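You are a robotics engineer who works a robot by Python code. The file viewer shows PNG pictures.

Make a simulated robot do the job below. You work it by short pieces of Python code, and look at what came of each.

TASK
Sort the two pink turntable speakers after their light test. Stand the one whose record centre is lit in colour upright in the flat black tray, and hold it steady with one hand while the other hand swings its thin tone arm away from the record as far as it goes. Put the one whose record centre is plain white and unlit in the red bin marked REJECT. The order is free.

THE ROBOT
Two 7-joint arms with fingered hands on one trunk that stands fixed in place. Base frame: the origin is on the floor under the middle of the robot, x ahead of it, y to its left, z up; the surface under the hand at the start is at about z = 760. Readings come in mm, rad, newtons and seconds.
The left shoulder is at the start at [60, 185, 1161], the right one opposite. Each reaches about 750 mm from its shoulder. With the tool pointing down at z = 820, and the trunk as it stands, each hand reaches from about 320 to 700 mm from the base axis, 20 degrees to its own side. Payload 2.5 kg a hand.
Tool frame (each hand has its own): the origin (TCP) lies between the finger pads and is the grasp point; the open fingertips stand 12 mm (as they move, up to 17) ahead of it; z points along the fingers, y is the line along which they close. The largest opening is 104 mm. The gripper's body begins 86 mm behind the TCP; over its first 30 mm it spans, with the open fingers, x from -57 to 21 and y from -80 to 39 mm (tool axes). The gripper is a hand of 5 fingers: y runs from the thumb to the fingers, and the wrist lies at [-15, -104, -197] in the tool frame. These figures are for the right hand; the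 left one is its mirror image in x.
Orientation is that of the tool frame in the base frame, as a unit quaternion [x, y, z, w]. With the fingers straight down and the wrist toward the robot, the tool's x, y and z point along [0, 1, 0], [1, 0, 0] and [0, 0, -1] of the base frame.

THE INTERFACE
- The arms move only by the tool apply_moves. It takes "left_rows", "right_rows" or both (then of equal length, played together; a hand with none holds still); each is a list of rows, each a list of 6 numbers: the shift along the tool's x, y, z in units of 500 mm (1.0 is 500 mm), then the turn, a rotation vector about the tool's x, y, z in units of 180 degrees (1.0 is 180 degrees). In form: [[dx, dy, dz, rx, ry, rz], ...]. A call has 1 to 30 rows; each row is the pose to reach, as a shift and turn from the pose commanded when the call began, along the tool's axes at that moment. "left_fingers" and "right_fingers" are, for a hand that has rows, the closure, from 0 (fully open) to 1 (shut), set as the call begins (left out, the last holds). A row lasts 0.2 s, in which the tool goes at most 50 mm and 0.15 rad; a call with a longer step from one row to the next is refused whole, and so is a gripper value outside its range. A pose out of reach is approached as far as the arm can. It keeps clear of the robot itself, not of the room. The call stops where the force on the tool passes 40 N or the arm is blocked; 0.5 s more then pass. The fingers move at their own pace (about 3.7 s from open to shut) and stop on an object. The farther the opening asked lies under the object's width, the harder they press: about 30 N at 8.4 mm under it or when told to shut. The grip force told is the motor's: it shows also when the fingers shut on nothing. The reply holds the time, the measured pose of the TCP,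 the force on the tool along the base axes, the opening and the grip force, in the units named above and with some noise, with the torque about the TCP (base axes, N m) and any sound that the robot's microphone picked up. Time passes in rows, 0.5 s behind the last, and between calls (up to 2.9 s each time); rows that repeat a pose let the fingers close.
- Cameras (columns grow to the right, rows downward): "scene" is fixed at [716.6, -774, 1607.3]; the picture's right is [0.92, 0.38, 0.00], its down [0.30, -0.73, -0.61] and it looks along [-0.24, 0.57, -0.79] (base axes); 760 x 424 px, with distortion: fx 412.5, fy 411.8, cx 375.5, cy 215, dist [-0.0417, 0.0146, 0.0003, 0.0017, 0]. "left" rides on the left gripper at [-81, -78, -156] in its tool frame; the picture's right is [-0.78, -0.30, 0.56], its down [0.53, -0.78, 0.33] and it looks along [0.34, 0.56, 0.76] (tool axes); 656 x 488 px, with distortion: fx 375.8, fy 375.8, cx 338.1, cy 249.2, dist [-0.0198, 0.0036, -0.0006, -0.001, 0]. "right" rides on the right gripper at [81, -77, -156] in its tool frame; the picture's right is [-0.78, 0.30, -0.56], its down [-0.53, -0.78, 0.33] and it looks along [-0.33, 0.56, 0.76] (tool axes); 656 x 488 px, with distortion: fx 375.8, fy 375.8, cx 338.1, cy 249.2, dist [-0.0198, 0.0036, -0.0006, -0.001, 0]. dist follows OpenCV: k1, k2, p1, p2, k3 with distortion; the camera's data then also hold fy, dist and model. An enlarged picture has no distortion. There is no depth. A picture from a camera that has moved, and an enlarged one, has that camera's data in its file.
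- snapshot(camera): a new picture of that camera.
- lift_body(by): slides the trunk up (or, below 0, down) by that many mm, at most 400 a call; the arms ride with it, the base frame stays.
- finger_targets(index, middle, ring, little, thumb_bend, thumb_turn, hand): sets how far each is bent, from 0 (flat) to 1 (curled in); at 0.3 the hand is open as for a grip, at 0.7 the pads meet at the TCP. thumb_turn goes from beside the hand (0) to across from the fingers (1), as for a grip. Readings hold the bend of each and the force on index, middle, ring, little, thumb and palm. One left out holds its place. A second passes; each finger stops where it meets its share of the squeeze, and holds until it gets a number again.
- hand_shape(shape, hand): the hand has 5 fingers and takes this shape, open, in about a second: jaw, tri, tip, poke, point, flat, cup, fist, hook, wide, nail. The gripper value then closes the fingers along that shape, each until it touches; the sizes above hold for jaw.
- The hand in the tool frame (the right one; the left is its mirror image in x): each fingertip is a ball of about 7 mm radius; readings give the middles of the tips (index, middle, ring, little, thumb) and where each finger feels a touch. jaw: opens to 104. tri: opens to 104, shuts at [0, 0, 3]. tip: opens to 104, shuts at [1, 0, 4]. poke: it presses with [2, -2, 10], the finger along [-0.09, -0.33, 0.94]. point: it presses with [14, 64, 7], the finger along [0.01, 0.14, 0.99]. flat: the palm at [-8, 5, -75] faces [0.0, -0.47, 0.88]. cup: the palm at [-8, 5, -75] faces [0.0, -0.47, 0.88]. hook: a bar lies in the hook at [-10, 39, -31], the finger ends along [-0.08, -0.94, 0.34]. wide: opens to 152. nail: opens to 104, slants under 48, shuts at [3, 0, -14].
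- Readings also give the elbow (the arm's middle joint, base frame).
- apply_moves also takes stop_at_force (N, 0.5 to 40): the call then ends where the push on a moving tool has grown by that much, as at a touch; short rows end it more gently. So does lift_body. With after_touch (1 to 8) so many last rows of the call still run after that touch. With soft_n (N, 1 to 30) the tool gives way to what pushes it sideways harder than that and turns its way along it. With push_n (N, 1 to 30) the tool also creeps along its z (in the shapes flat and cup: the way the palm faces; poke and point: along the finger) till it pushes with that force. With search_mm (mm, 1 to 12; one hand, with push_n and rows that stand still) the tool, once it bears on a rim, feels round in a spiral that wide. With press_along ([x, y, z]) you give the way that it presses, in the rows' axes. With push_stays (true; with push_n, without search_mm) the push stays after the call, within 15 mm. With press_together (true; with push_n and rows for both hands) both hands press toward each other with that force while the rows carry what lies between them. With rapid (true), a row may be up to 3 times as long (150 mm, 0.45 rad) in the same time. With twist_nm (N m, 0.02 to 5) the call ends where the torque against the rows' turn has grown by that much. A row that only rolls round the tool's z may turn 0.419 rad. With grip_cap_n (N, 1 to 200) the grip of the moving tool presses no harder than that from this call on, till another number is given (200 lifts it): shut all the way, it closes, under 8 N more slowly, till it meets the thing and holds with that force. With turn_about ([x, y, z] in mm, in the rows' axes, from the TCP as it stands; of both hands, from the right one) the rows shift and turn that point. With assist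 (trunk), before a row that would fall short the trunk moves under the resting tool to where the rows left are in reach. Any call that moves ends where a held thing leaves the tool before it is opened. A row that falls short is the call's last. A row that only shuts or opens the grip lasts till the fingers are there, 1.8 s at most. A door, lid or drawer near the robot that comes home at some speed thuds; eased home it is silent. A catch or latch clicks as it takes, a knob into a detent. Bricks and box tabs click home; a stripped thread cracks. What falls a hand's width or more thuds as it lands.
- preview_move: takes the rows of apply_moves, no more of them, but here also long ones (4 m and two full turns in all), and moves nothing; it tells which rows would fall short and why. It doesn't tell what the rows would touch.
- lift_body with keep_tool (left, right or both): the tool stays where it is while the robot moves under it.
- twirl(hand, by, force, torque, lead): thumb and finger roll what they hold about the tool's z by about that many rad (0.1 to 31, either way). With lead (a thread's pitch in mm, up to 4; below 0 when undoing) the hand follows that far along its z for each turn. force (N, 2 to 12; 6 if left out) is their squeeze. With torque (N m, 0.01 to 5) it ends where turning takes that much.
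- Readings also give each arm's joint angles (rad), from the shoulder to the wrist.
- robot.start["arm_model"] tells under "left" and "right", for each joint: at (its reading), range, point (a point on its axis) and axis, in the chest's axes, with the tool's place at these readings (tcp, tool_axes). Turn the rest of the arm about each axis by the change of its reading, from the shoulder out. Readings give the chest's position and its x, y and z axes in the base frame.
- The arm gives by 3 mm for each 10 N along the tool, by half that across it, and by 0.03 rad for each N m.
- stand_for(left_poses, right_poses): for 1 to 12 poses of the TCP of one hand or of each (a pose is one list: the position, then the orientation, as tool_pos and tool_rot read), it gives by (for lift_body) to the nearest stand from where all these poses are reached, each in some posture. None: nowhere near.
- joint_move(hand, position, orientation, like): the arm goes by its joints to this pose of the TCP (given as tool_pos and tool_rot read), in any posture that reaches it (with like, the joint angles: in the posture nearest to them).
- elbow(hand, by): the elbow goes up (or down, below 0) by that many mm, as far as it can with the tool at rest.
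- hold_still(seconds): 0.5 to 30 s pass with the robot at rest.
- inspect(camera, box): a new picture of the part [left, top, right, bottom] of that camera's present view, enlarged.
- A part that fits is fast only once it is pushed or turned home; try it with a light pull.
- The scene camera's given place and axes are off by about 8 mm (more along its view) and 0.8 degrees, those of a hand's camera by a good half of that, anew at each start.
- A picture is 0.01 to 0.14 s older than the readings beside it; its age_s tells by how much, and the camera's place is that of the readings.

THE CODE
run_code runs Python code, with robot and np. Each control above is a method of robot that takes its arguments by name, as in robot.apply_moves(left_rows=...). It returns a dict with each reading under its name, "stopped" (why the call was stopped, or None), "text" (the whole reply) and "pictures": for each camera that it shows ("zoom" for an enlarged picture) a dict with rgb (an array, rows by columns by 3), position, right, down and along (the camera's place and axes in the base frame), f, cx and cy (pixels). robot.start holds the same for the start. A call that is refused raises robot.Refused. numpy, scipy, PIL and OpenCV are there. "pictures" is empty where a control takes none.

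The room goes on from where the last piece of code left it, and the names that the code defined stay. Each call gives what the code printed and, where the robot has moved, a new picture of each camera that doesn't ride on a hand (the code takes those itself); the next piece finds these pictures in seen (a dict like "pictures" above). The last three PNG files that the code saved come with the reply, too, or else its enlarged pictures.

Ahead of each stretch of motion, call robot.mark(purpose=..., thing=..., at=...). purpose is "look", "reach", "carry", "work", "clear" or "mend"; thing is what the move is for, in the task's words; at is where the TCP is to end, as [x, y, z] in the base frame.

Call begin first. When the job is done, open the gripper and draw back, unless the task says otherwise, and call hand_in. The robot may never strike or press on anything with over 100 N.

Request:
begin()

```text
The code runs in /workdir/runs/start0.
time: 0.0
left_tool_pos: [380.7, -33.8, 1085.1]
left_tool_rot: [0.707, 0.707, -0.001, -0.001]
left_ft_force: [0.4, 0.2, 0.5]
left_ft_torque: [0.03, -0.02, -0.03]
left_finger_gap: 103.7
left_finger_force: 0.0
left_shape: jaw
left_bend: [0.3, 0.3, 0.3, 0.3, 0.3, 0.97]
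left_finger forces: [0.0, 0.0, 0.1, 0.1, 0.0, 0.1]
left_fingertips: [[-6.0, 58.0, 3.3], [11.5, 58.3, 4.4], [27.3, 59.8, 0.2], [42.7, 56.8, -19.6], [-0.4, -58.5, 2.0]]
left_joint angles: [2.243, 0.262, -1.716, 2.0, -1.607, 1.435, -1.401]
left_elbow: [270.6, 236.6, 1326.6]
right_tool_pos: [343.4, -373.3, 1106.9]
right_tool_rot: [0.707, 0.707, 0.0, -0.002]
right_ft_force: [-0.4, 0.0, 0.3]
right_ft_torque: [-0.02, 0.01, 0.02]
right_finger_gap: 103.5
right_finger_force: 0.0
right_shape: jaw
right_bend: [0.3, 0.3, 0.3, 0.3, 0.3, 0.97]
right_finger forces: [0.0, 0.0, 0.0, 0.0, 0.1, 0.0]
right_fingertips: [[6.2, 57.8, 2.7], [-11.2, 60.3, 4.1], [-27.6, 58.6, -0.1], [-42.8, 57.6, -18.2], [0.3, -59.1, 1.9]]
right_joint angles: [0.45, 1.178, 0.52, 2.072, 1.354, -2.012, 0.311]
right_elbow: [118.8, -436.0, 1085.3]
trunk travel left (down, up): [-716.0, 134.0]
chest position: [2.7, -1.6, 1161.5]
chest axes: [[1.0, 0.0, -0.0029], [0.0, 1.0, 0.0019], [0.0029, -0.0019, 1.0]]
at 0 s; pictures: scene
```

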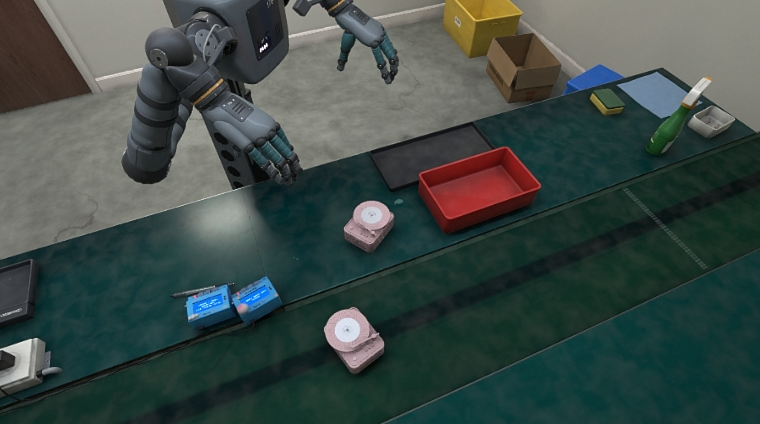

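```python
from PIL import Image
import json
def save(p,name):
    Image.fromarray(np.asarray(p['rgb']).astype(np.uint8)).save(name)
print(robot.start.keys())
r=robot.inspect(camera='scene',box=[330,185,410,260]); print(r['text']); print({k:(v if k!='rgb' else v.shape) for k,v in r['pictures']['zoom'].items()})
zA=r['pictures']['zoom']; save(zA,'zA.png')
r=robot.inspect(camera='scene',box=[310,295,400,385]); zB=r['pictures']['zoom']; save(zB,'zB.png')
r=robot.inspect(camera='scene',box=[350,110,560,250]); zC=r['pictures']['zoom']; save(zC,'zC.png')
print(robot.start['arm_model'])
```

```text
dict_keys(['stopped', 'text', 'time', 'left_tool_pos', 'left_tool_rot', 'left_ft_force', 'left_ft_torque', 'left_finger_gap', 'left_finger_force', 'left_shape', 'left_bend', 'left_finger forces', 'left_fingertips', 'left_joint angles', 'left_elbow', 'right_tool_pos', 'right_tool_rot', 'right_ft_force', 'right_ft_torque', 'right_finger_gap', 'right_finger_force', 'right_shape', 'right_bend', 'right_finger forces', 'right_fingertips', 'right_joint angles', 'right_elbow', 'trunk travel left (down, up)', 'chest position', 'chest axes', 'pictures', 'arm_model'])
5.61 times; it has an f, cx and cy of its own
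{'position': array([ 716.6, -774. , 1607.3]), 'right': array([0.9232, 0.3844, 0.    ]), 'down': array([ 0.3033, -0.7284, -0.6144]), 'along': array([-0.2362,  0.5672, -0.789 ]), 'f': 2312.1, 'cx': 411.0, 'cy': 168.3, 'age_s': 0.092, 'rgb': (422, 760, 3)}
{'left': {'at': [2.24257, 0.2625, -1.71531, 2.00032, -1.60727, 1.43484, -1.40167], 'range': [[-1.15192, 2.96706], [-0.40143, 2.56563], [-2.56563, 2.56563], [0.03491, 2.51327], [-2.86234, 2.86234], [-2.00713, 2.00713], [-3.00197, 3.00197]], 'point': [[56.7, 127.0, -0.1], [56.7, 187.2, -0.2], [117.8, 208.4, 48.6], [266.1, 238.5, 163.5], [278.2, 155.5, 158.1], [269.5, -13.9, 122.4], [302.8, -14.0, 78.6]], 'axis': [[0.0, -1.0, 0.0019], [-0.6246, 0.0015, 0.7809], [-0.7542, -0.2607, -0.6027], [0.5889, 0.1375, -0.7964], [0.05, 0.9773, 0.2058], [0.7846, -0.1659, 0.5974], [-0.6055, 0.0022, 0.7959]], 'slides': [False, False, False, False, False, False, False], 'tcp': [374.8, -29.5, -74.3], 'tool_axes': [[-0.0007, 1.0, -0.0032], [1.0, 0.0007, 0.0046], [0.0046, -0.0032, -1.0]]}, 'right': {'at': [0.45082, 1.17827, 0.52011, 2.07153, 1.35368, -2.01149, 0.31049], 'range': [[-1.15192, 2.96706], [-0.40143, 2.56563], [-2.56563, 2.56563], [0.03491, 2.51327], [-2.86234, 2.86234], [-2.00713, 2.00713], [-3.00197, 3.00197]], 'point': [[56.7, -122.6, 0.4], [56.7, -182.8, 0.5], [70.2, -257.6, -27.2], [113.5, -436.2, -76.0], [156.9, -431.5, -4.2], [231.0, -383.2, 144.9], [264.3, -383.3, 101.2]], 'axis': [[0.0, -1.0, 0.0019], [-0.8989, -0.0008, -0.4382], [0.1677, -0.9246, -0.3421], [-0.7981, -0.331, 0.5035], [0.4272, 0.2784, 0.8602], [0.2431, -0.9518, 0.1873], [0.6054, -0.002, -0.7959]], 'slides': [False, False, False, False, False, False, False], 'tcp': [336.3, -368.7, -51.9], 'tool_axes': [[0.0001, 1.0, -0.0025], [1.0, -0.0001, 0.0045], [0.0045, -0.0025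, -1.0]]}}
at 0 s; pictures: zA.png, zB.png, zC.png
```

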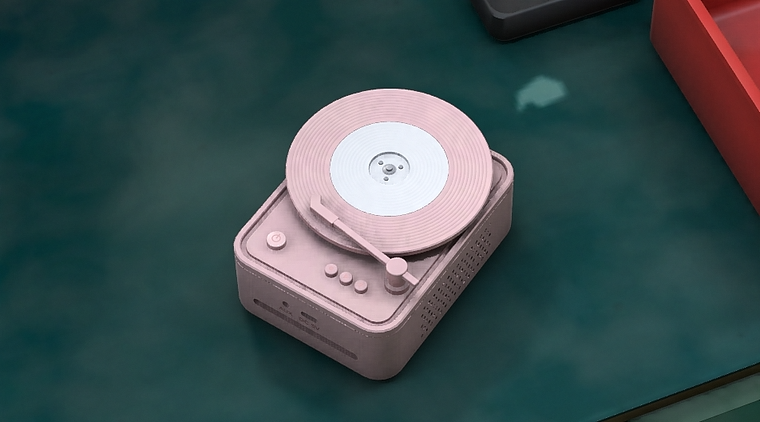

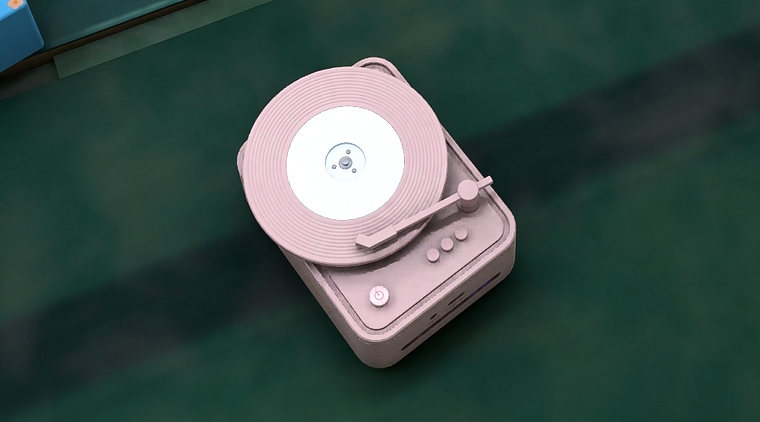

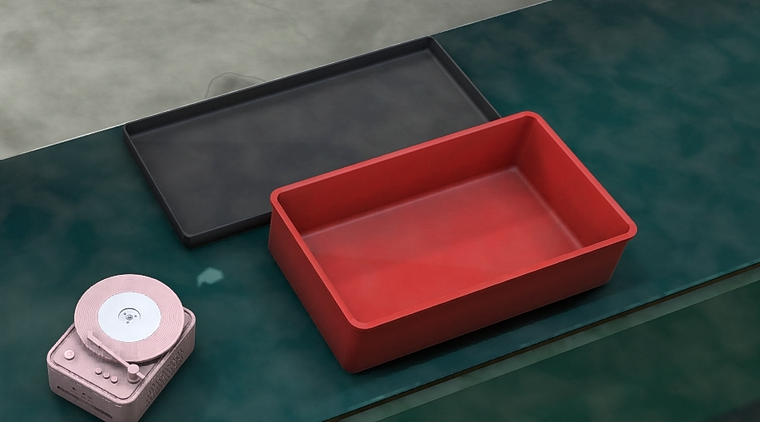

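```python
print(zA['rgb'][140:150,400:420].reshape(-1,3).mean(0), zB['rgb'][120:135,340:370].reshape(-1,3).mean(0))
l=robot.snapshot(camera='left')['pictures']['left']; save(l,'l.png')
rr=robot.snapshot(camera='right')['pictures']['right']; save(rr,'r.png')
s=robot.snapshot(camera='scene')['pictures']['scene']; 
Image.fromarray(s['rgb']).resize((1520,848),Image.LANCZOS).save('s.png')
print({k:(v if k!='rgb' else v.shape) for k,v in rr.items()})
print({k:(v if k!='rgb' else v.shape) for k,v in s.items()})
```

```text
[235.445 240.905 250.   ] [253.61111111 254.66222222 254.66444444]
{'position': array([ 264.6, -291.3, 1262.7]), 'right': array([ 0.297 , -0.7771,  0.5549]), 'down': array([-0.7777, -0.534 , -0.3316]), 'along': array([ 0.554 , -0.3331, -0.763 ]), 'f': 375.8, 'cx': 338.1, 'cy': 249.2, 'fy': 375.8, 'dist': array([-0.0198,  0.0036, -0.0006, -0.001 ,  0.    ]), 'model': 'radial', 'age_s': 0.029, 'rgb': (488, 656, 3)}
{'position': array([ 716.6, -774. , 1607.3]), 'right': array([0.9232, 0.3844, 0.    ]), 'down': array([ 0.3033, -0.7284, -0.6144]), 'along': array([-0.2362,  0.5672, -0.789 ]), 'f': 412.5, 'cx': 375.5, 'cy': 215.0, 'fy': 411.8, 'dist': array([-0.0417,  0.0146,  0.0003,  0.0017,  0.    ]), 'model': 'radial', 'age_s': 0.092, 'rgb': (424, 760, 3)}
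at 0 s; pictures: l.png, r.png, s.png
```

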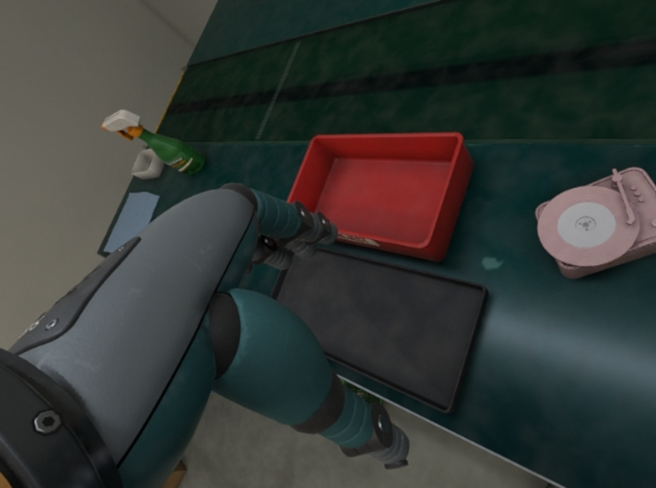

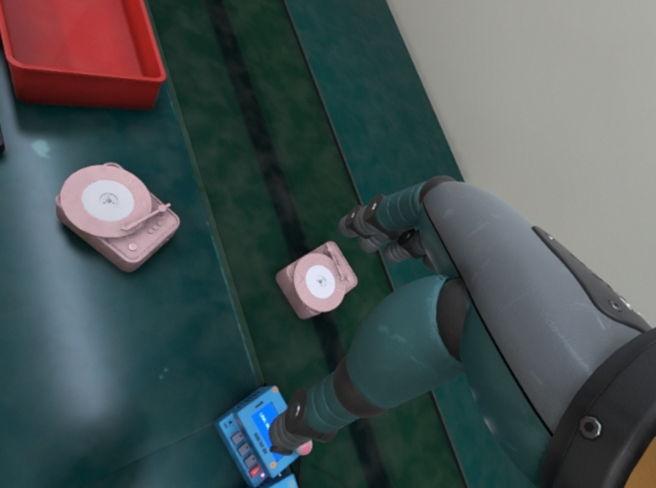

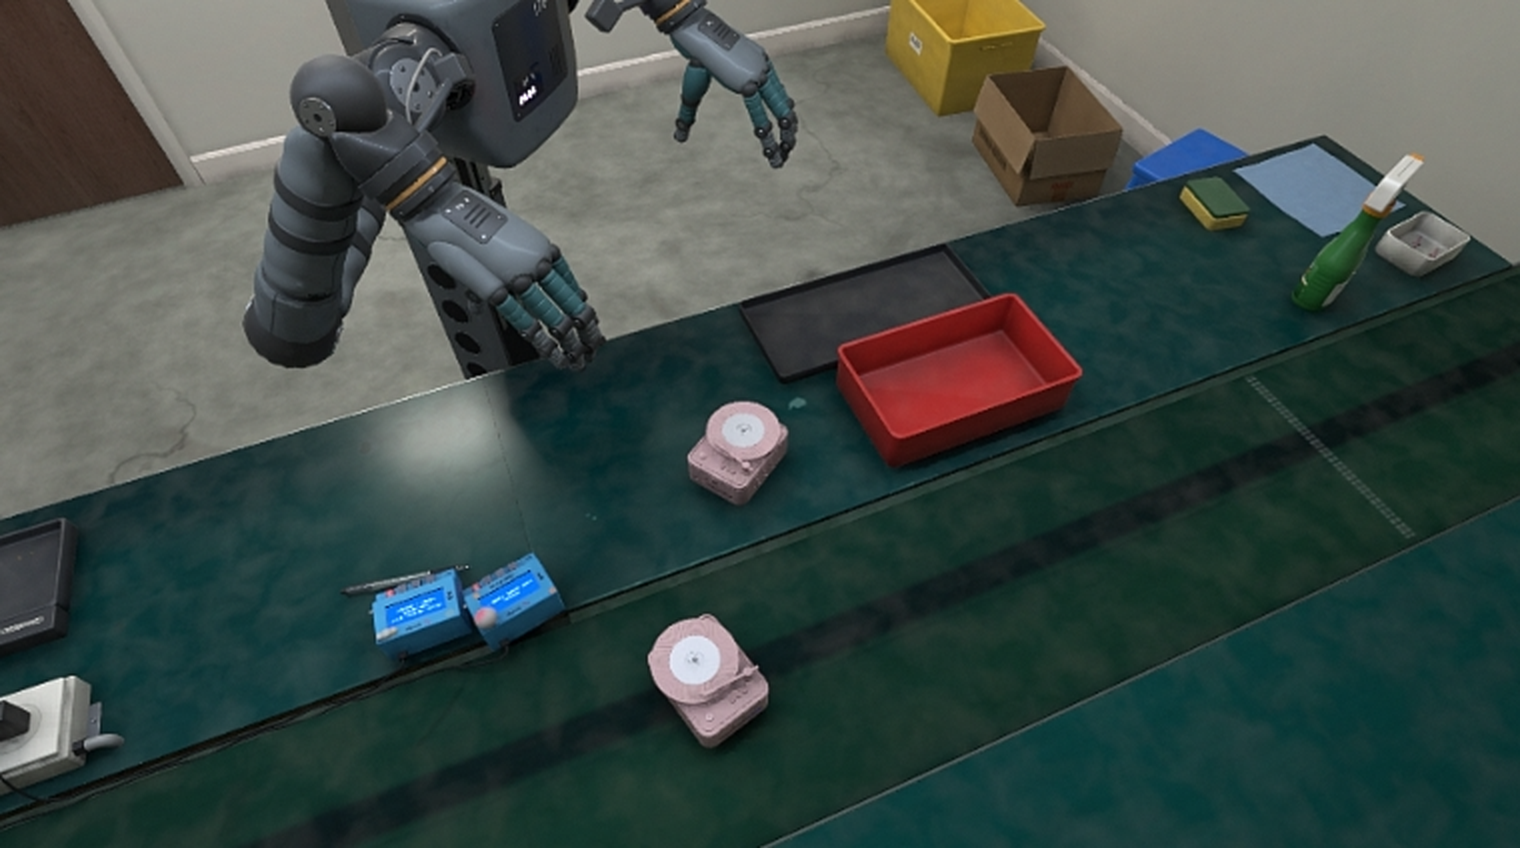

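```python
rA=robot.inspect(camera='right',box=[45,150,195,280])['pictures']['zoom']; save(rA,'rA.png')
rB=robot.inspect(camera='right',box=[262,232,372,328])['pictures']['zoom']; save(rB,'rB.png')
lA=robot.inspect(camera='left',box=[520,155,656,290])['pictures']['zoom']; save(lA,'lA.png')
```

```text
at 0 s; pictures: rA.png, rB.png, lA.png
```

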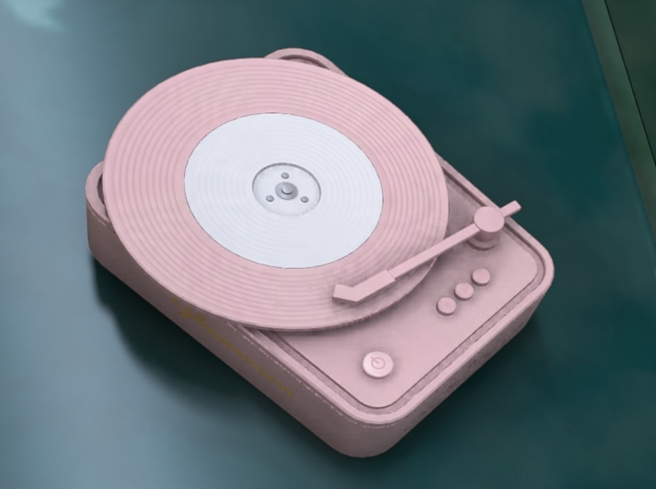

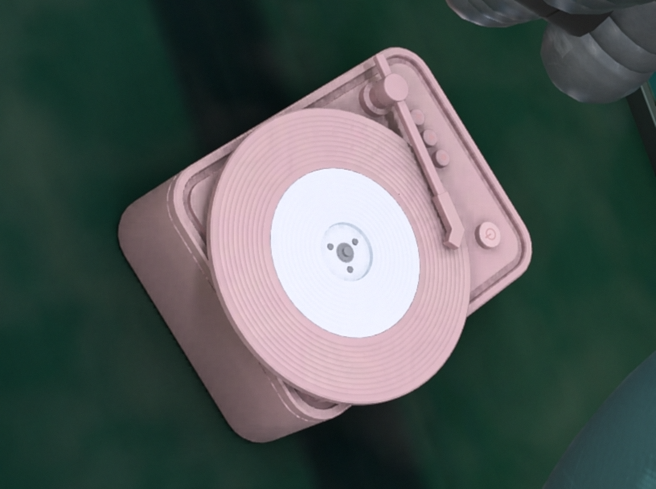

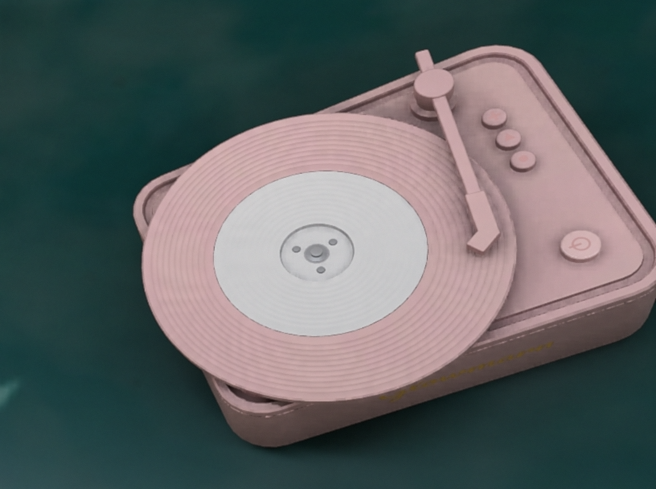

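```python
ims=[]
for i in range(2):
    r=robot.hold_still(seconds=1.0)
    a=robot.inspect(camera='scene',box=[330,185,410,260])['pictures']['zoom']
    b=robot.inspect(camera='scene',box=[310,295,400,385])['pictures']['zoom']
    print(r['time'],a['rgb'][140:150,400:420].reshape(-1,3).mean(0), b['rgb'][120:135,340:370].reshape(-1,3).mean(0))
    ims.append(np.hstack([a['rgb'][:,180:580],b['rgb'][:,180:580]]))
Image.fromarray(np.vstack(ims)).save('t.png')
```

```text
1.0 [235.46  240.82  250.015] [253.71777778 254.59333333 254.71555556]
2.0 [235.37  240.855 250.02 ] [253.73333333 254.70444444 254.70666667]
at 2 s; pictures: scene, t.png
```

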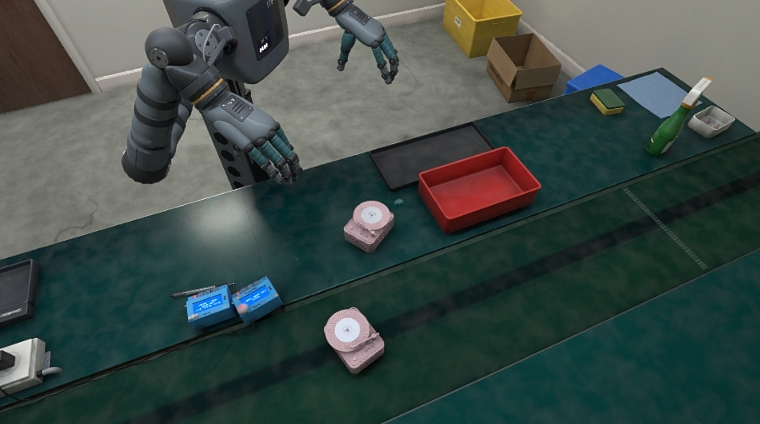

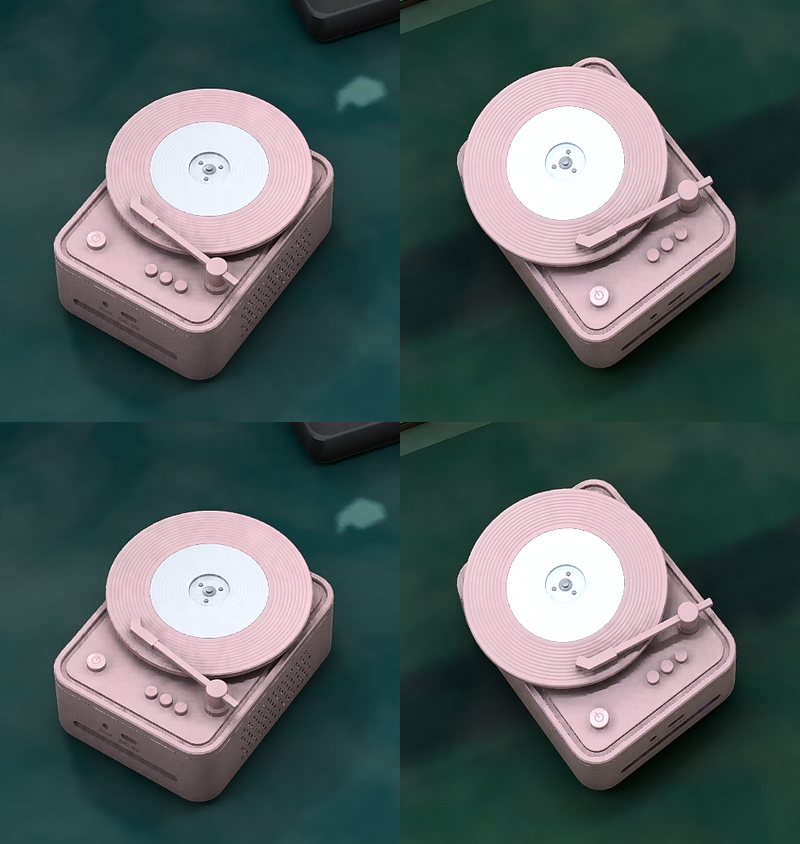

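```python
def col(p,x,y,h=5): return p['rgb'][y-h:y+h,x-h:x+h].reshape(-1,3).mean(0).round(1)
print('rA',col(rA,230,170),col(rA,340,230),col(rA,150,170),col(rA,300,85))
print('rB',col(rB,300,210),col(rB,380,300),col(rB,240,230),col(rB,380,370))
print('zA',col(zA,350,165),col(zA,305,165),col(zA,397,178,2))
print('zB',col(zB,305,165),col(zB,265,165),col(zB,335,155,2))
a=robot.inspect(camera='scene',box=[335,318,360,342])['pictures']['zoom']; save(a,'a.png')
a=robot.inspect(camera='scene',box=[345,340,390,378])['pictures']['zoom']; save(a,'b.png')
a=robot.inspect(camera='right',box=[298,260,342,304])['pictures']['zoom']; save(a,'c.png')
```

```text
rA [225.6 228.  238.9] [223.7 226.2 237.5] [216.5 181.7 191.8] [225.1 190.9 200.8]
rB [239.1 242.  254.7] [239.4 242.1 254.8] [222.5 187.1 198.2] [221.6 185.8 195.8]
zA [232.3 238.4 247.6] [228.  194.4 204.5] [234.4 239.8 249.4]
zB [254.  254.8 254.8] [233.3 203.3 210.8] [249.4 254.5 254.8]
at 2 s; pictures: a.png, b.png, c.png
```

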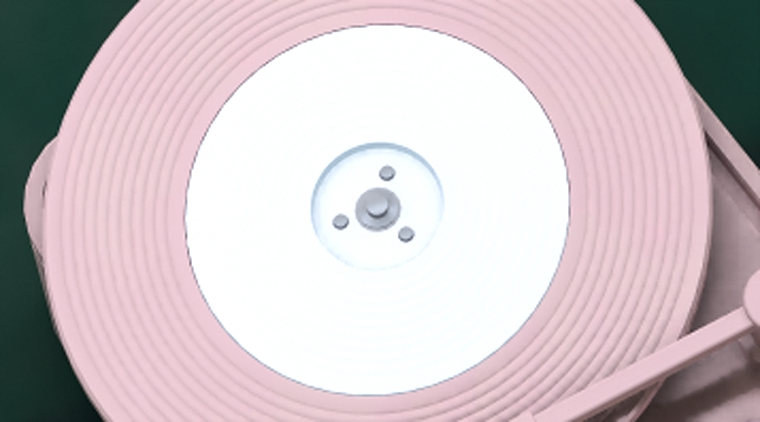

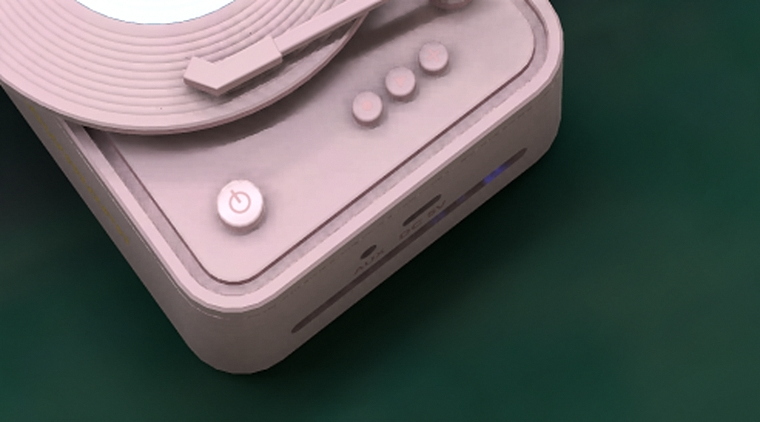

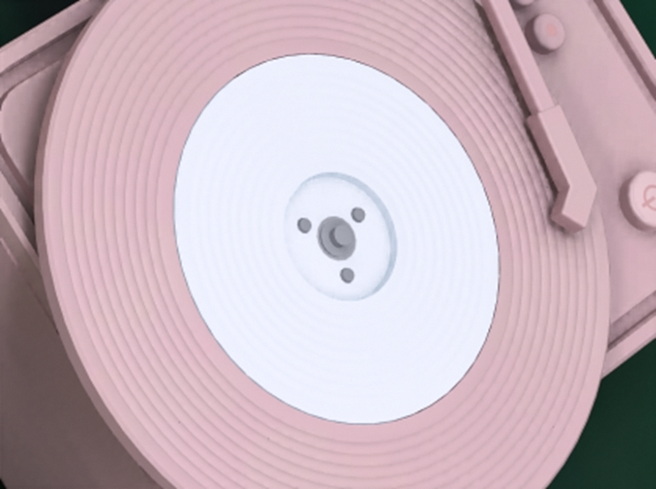

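```python
a=robot.inspect(camera='scene',box=[359,203,384,227])['pictures']['zoom']; save(a,'a.png')
b=robot.inspect(camera='scene',box=[340,222,385,255])['pictures']['zoom']; save(b,'b.png')
c=robot.inspect(camera='scene',box=[335,318,360,342])['pictures']['zoom']
import cv2
def sat(im,k=5):
    f=im.astype(float); m=f.mean(2,keepdims=True); return np.clip(m*0.8+(f-m)*k,0,255).astype(np.uint8)
Image.fromarray(np.vstack([sat(a['rgb']),sat(c['rgb'])])).save('c.png')
```

```text
at 2 s; pictures: a.png, b.png, c.png
```

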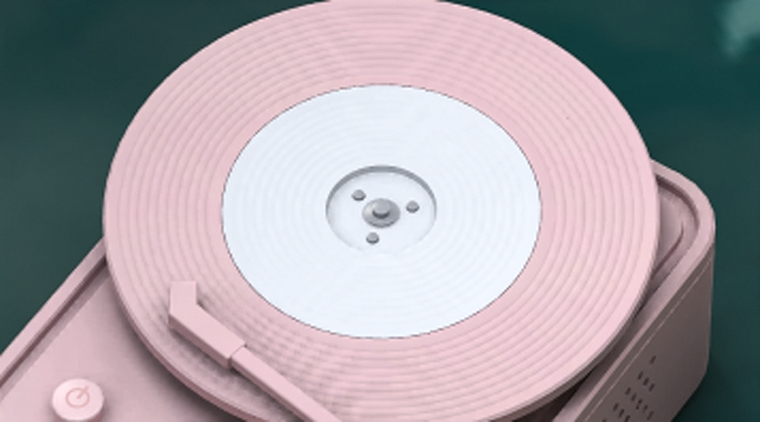

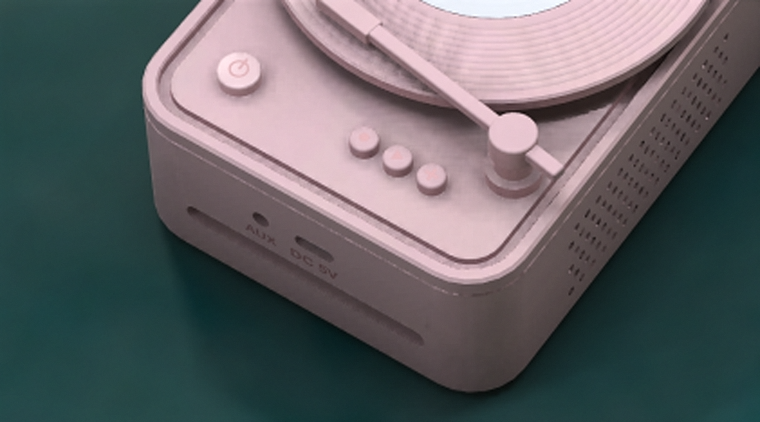

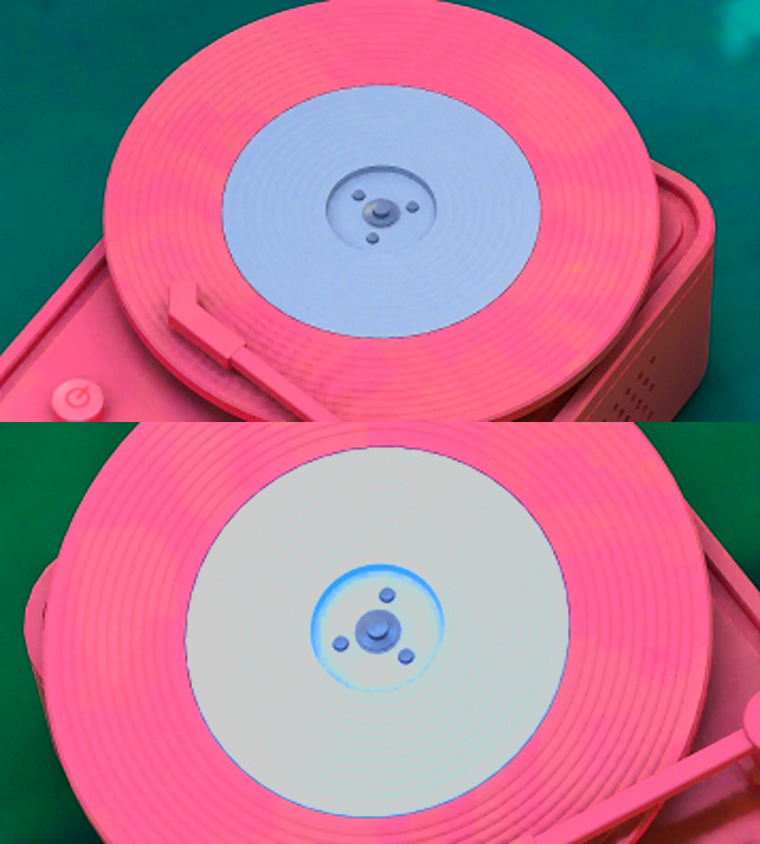

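```python
from scipy.spatial.transform import Rotation as Rot
from scipy.optimize import least_squares
np.set_printoptions(suppress=True,precision=3,linewidth=160)
def ray(p,u,v):
    fy=p.get('fy',p['f'])
    if 'dist' in p and p['dist'] is not None:
        K=np.array([[p['f'],0,p['cx']],[0,fy,p['cy']],[0,0,1.]])
        x,y=cv2.undistortPoints(np.array([[[u,v]]],float),K,np.array(p['dist'],float)).ravel()
    else: x,y=(u-p['cx'])/p['f'],(v-p['cy'])/fy
    d=np.array(p['right'])*x+np.array(p['down'])*y+np.array(p['along']); return np.array(p['position'],float),d/np.linalg.norm(d)
def proj(p,X):
    X=np.atleast_2d(X)-np.array(p['position']); 
    c=X@np.array([p['right'],p['down'],p['along']]).T
    fy=p.get('fy',p['f'])
    K=np.array([[p['f'],0,p['cx']],[0,fy,p['cy']],[0,0,1.]])
    d=np.array(p['dist'],float) if p.get('dist') is not None else np.zeros(5)
    return cv2.projectPoints(c.reshape(-1,1,3).astype(float),np.zeros(3),np.zeros(3),K,d)[0].reshape(-1,2)
def onz(p,u,v,z):
    o,d=ray(p,u,v); return o+d*(z-o[2])/d[2]
def tri(*obs):
    A=np.zeros((3,3));b=np.zeros(3);rs=[]
    for p,u,v in obs:
        o,d=ray(p,u,v);M=np.eye(3)-np.outer(d,d);A+=M;b+=M@o;rs.append((o,M))
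    X=np.linalg.solve(A,b); return X,[round(float(np.linalg.norm(M@(X-o))),1) for o,M in rs]
print('A spindle',tri((zA,389,168),(rA,286,189),(lA,316,252)))
print('A pivot',tri((zA,397,266),(rA,489,219),(lA,434,82)))
print('A power',tri((zA,276,238),(rA,377,363),(lA,581,244)))
print('A spindle',tri((rA,286,189),(lA,316,252)))
print('A pivot',tri((rA,489,219),(lA,434,82)))
print('A power',tri((rA,377,363),(lA,581,244)))
print('B spindle',tri((zB,345,162),(rB,346,252)))
print('B pivot',tri((zB,468,189),(rB,394,87)))
print('B power',tri((zB,379,295),(rB,489,235)))
print('tray',tri((zC,124,124),(l,452,411)),tri((zC,186,239),(l,487,289)))
print('bin',tri((zC,272,191),(l,436,252)),tri((zC,359,328),(l,463,132),(rr,165,79)),tri((zC,637,232),(l,313,135)))
for n,u,v,z in [('t1',124,124,775),('t2',186,239,775),('t3',432,36,775),('b1',272,191,840),('b2',359,328,840),('b3',637,232,840),('b4',533,111,840)]:
    print(n,onz(zC,u,v,z))
```

```text
A spindle (array([ 466.595, -199.621,  803.95 ]), [0.6, 2.7, 2.9])
A pivot (array([ 491.717, -250.632,  808.95 ]), [0.6, 2.5, 2.9])
A power (array([ 434.585, -249.796,  798.3  ]), [0.6, 2.6, 2.9])
A spindle (array([ 464.103, -199.512,  809.716]), [2.6, 2.6])
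A pivot (array([ 489.088, -250.051,  814.082]), [2.5, 2.5])
A power (array([ 432.423, -249.049,  804.325]), [2.4, 2.4])
B spindle (array([ 535.175, -488.282,  794.198]), [0.7, 0.7])
B pivot (array([ 591.288, -480.696,  799.739]), [0.7, 0.7])
B power (array([ 572.334, -534.708,  788.488]), [0.5, 0.5])
tray (array([360.457,  28.297, 781.012]), [4.2, 4.2]) (array([467.994, -75.632, 769.586]), [2.0, 2.0])
bin (array([528.483, -45.718, 821.32 ]), [9.9, 9.9]) (array([ 647.32 , -158.277,  828.233]), [1.0, 3.3, 2.5]) (array([837.167,  32.239, 828.218]), [0.5, 0.5])
t1 [360.533  37.857 775.   ]
t2 [470.894 -78.375 775.   ]
t3 [605.152 283.215 775.   ]
b1 [538.303 -53.093 840.   ]
b2 [ 649.335 -167.267  840.   ]
b3 [835.118  19.407 840.   ]
b4 [724.91 133.07 840.  ]
at 2 s; pictures: none, as the robot has not moved
```

```python
def rect(p,c,z,half=80,s=5,ang=0,grid=10):
    n=int(2*half*s); ii,jj=np.meshgrid(np.arange(n),np.arange(n))
    a=(ii-n/2)/s; b=-(jj-n/2)/s
    ca,sa=np.cos(ang),np.sin(ang)
    X=np.stack([c[0]+a*ca-b*sa,c[1]+a*sa+b*ca,np.full(a.shape,z,float)],-1).reshape(-1,3)
    uv=proj(p,X).reshape(n,n,2).astype(np.float32)
    im=cv2.remap(np.ascontiguousarray(p['rgb']),uv[...,0],uv[...,1],cv2.INTER_CUBIC)
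    if grid:
        ov=im.copy()
        for k in range(-int(half//grid)*grid,int(half)+1,grid):
            q=int(n/2+k*s); cl=(255,255,0) if k==0 else (0,0,255)
            cv2.line(ov,(q,0),(q,n),cl,1); cv2.line(ov,(0,q),(n,q),cl,1)
        im=cv2.addWeighted(ov,0.25,im,0.75,0)
        for k in range(-int(half//grid)*grid,int(half)+1,grid):
            q=int(n/2+k*s)
            cv2.putText(im,str(k),(q-10,12),0,0.35,(255,255,0),1); cv2.putText(im,str(-k),(2,q+4),0,0.35,(255,255,0),1)
    return im
angA=np.radians(-100); angB=np.radians(-27)
Image.fromarray(np.hstack([rect(zA,(466.6,-199.6),795,ang=angA),rect(rA,(466.6,-199.6),795,ang=angA)])).save('a.png')
Image.fromarray(np.hstack([rect(zB,(535.2,-488.3),785,ang=angB),rect(rB,(535.2,-488.3),785,ang=angB)])).save('b.png')
```

```text
at 2 s; pictures: a.png, b.png
```

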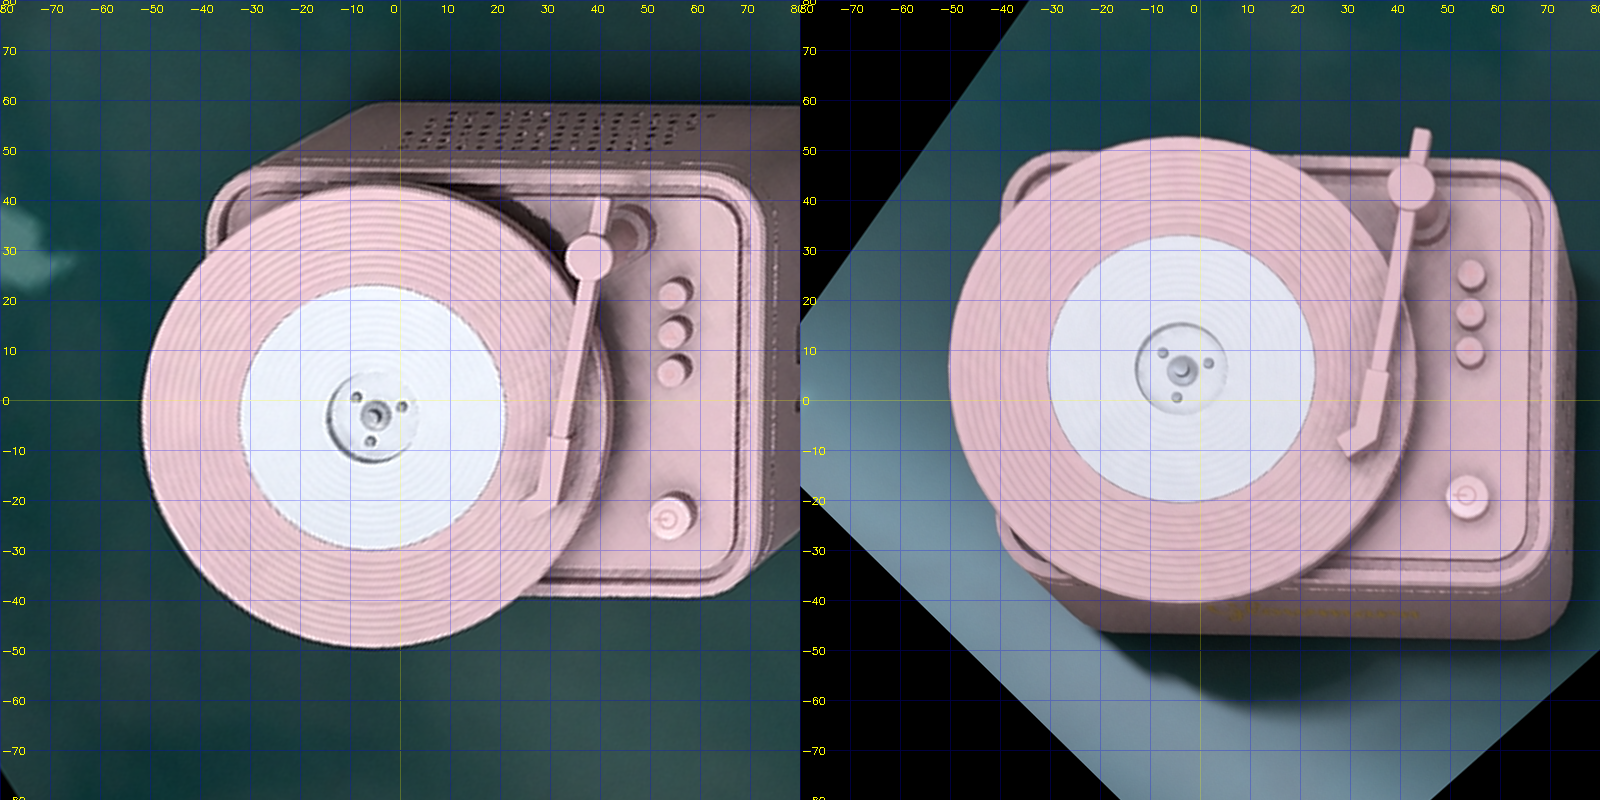

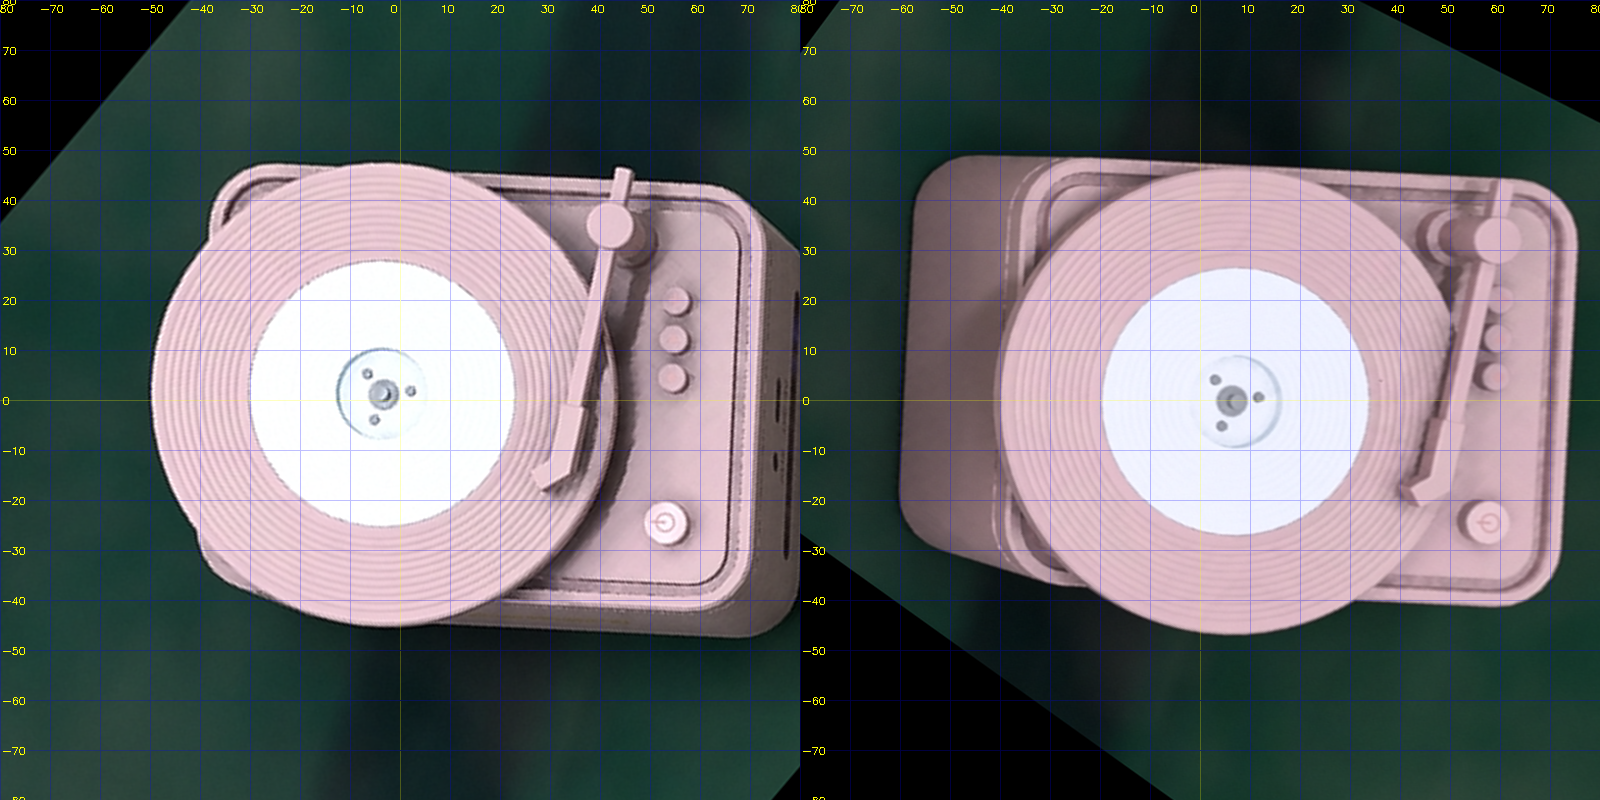

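```python
hL=robot.inspect(camera='scene',box=[290,0,420,95])['pictures']['zoom']
hR=robot.inspect(camera='scene',box=[190,85,320,195])['pictures']['zoom']
st=robot.start
def pose(r,h): return np.array(r[h+'_tool_pos'],float),Rot.from_quat(r[h+'_tool_rot']).as_matrix()
def draw(p,pts,name=None,col=(255,255,0),sc=2,im=None):
    if im is None: im=cv2.resize(np.ascontiguousarray(p['rgb']),None,fx=sc,fy=sc,interpolation=cv2.INTER_CUBIC)
    for u,v in proj(p,pts): cv2.circle(im,(int((u+.5)*sc),int((v+.5)*sc)),3,col,-1)
    if name: Image.fromarray(im).save(name)
    return im
P,R=pose(st,'left'); draw(hL,P+np.array(st['left_fingertips'])@R.T,'a.png')
P,R=pose(st,'right'); draw(hR,P+np.array(st['right_fingertips'])@R.T,'b.png')
draw(rr,P+np.array(st['right_fingertips'])@R.T,'c.png');
```

```text
at 2 s; pictures: a.png, b.png, c.png
```

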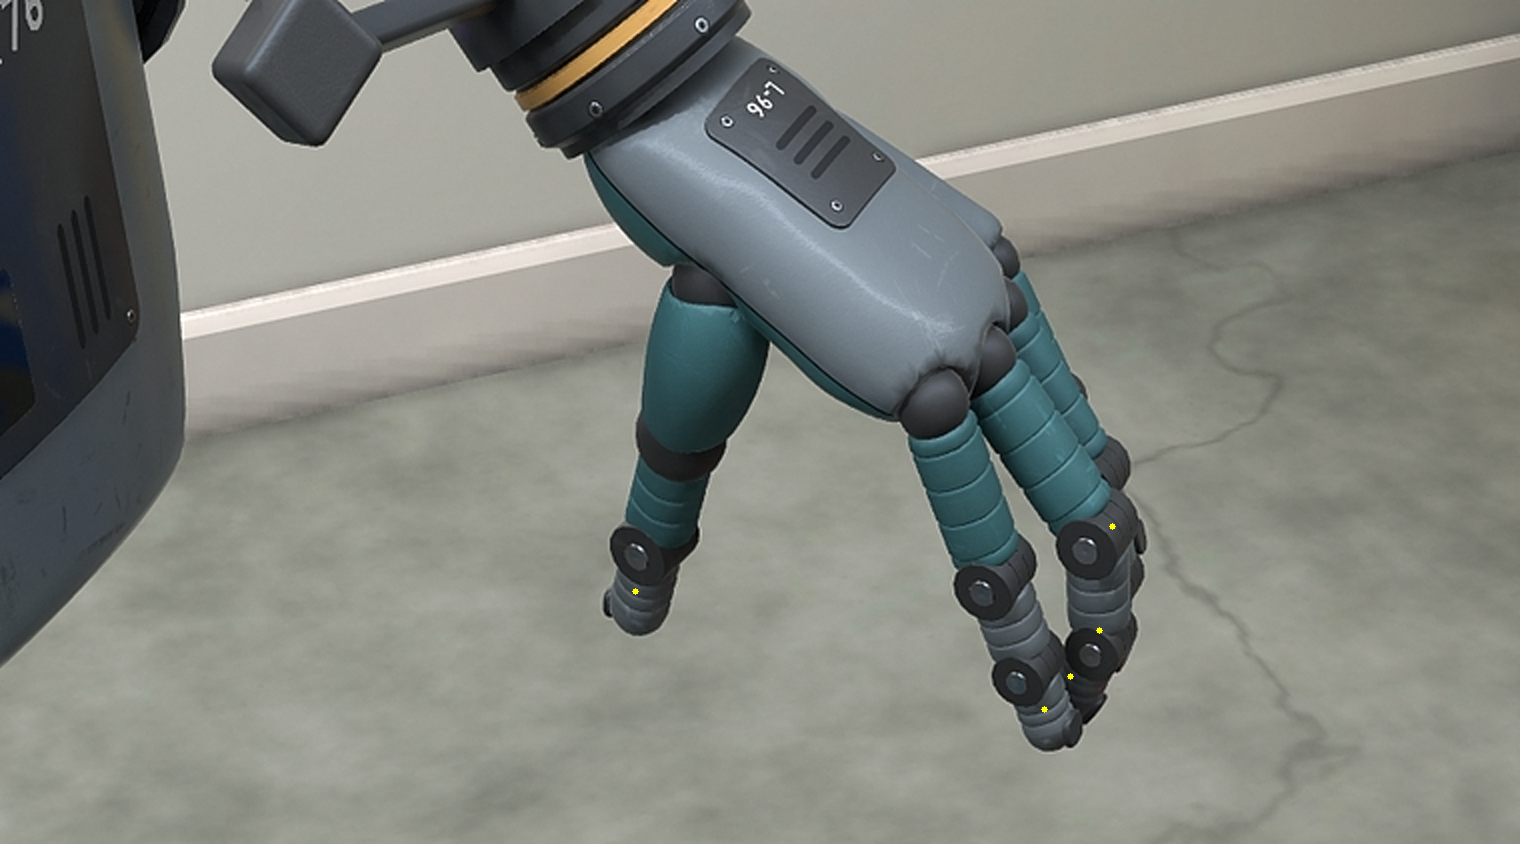

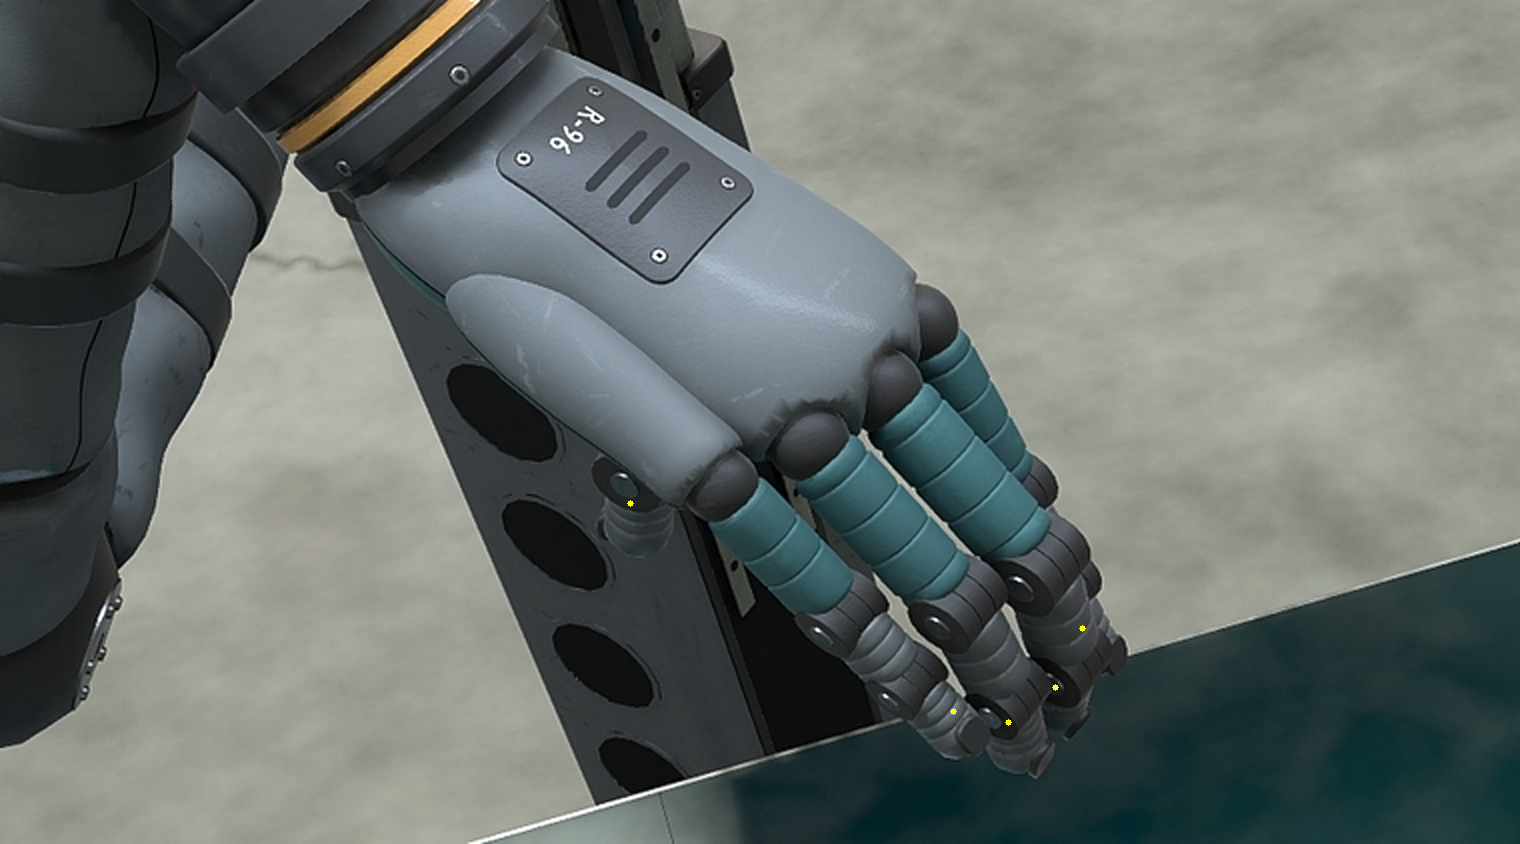

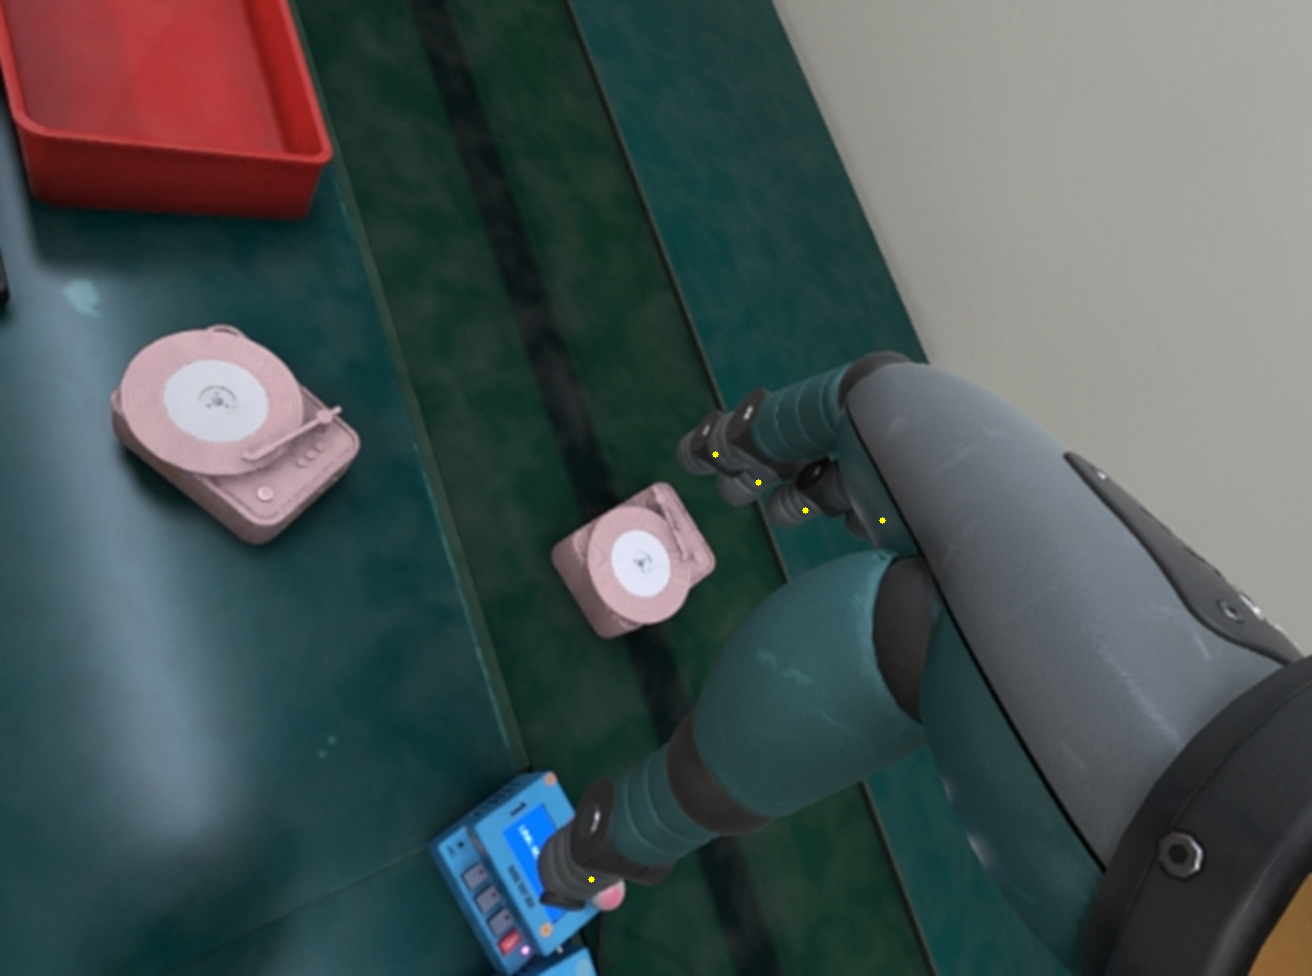

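```python
f1=robot.inspect(camera='right',box=[330,190,440,272])['pictures']['zoom']
f2=robot.inspect(camera='right',box=[250,380,360,462])['pictures']['zoom']
f3=robot.inspect(camera='left',box=[240,195,350,277])['pictures']['zoom']
f4=robot.inspect(camera='left',box=[320,395,430,477])['pictures']['zoom']
tipsR=np.array([[6,58.5,3],[-11.2,59.3,4.2],[-27.6,59.4,0],[-42.8,57.2,-19],[0.2,-59.2,2]]); tipsL=tipsR*[-1,1,1]
PR,RR=pose(st,'right'); PL,RL=pose(st,'left')
Image.fromarray(np.hstack([draw(f1,PR+tipsR@RR.T,sc=1),draw(f2,PR+tipsR@RR.T,sc=1)])).save('a.png')
Image.fromarray(np.hstack([draw(f3,PL+tipsL@RL.T,sc=1),draw(f4,PL+tipsL@RL.T,sc=1)])).save('b.png')
lT=robot.inspect(camera='left',box=[270,120,520,420])['pictures']['zoom']; save(lT,'c.png')
print(f1['position'],rr['position'],f1['along'],rr['along'],f1['f'])
```

```text
[ 264.3 -291.2 1263.2] [ 264.6 -291.3 1262.7] [ 0.553 -0.332 -0.764] [ 0.554 -0.333 -0.763] 2235.5
at 2 s; pictures: a.png, b.png, c.png
```

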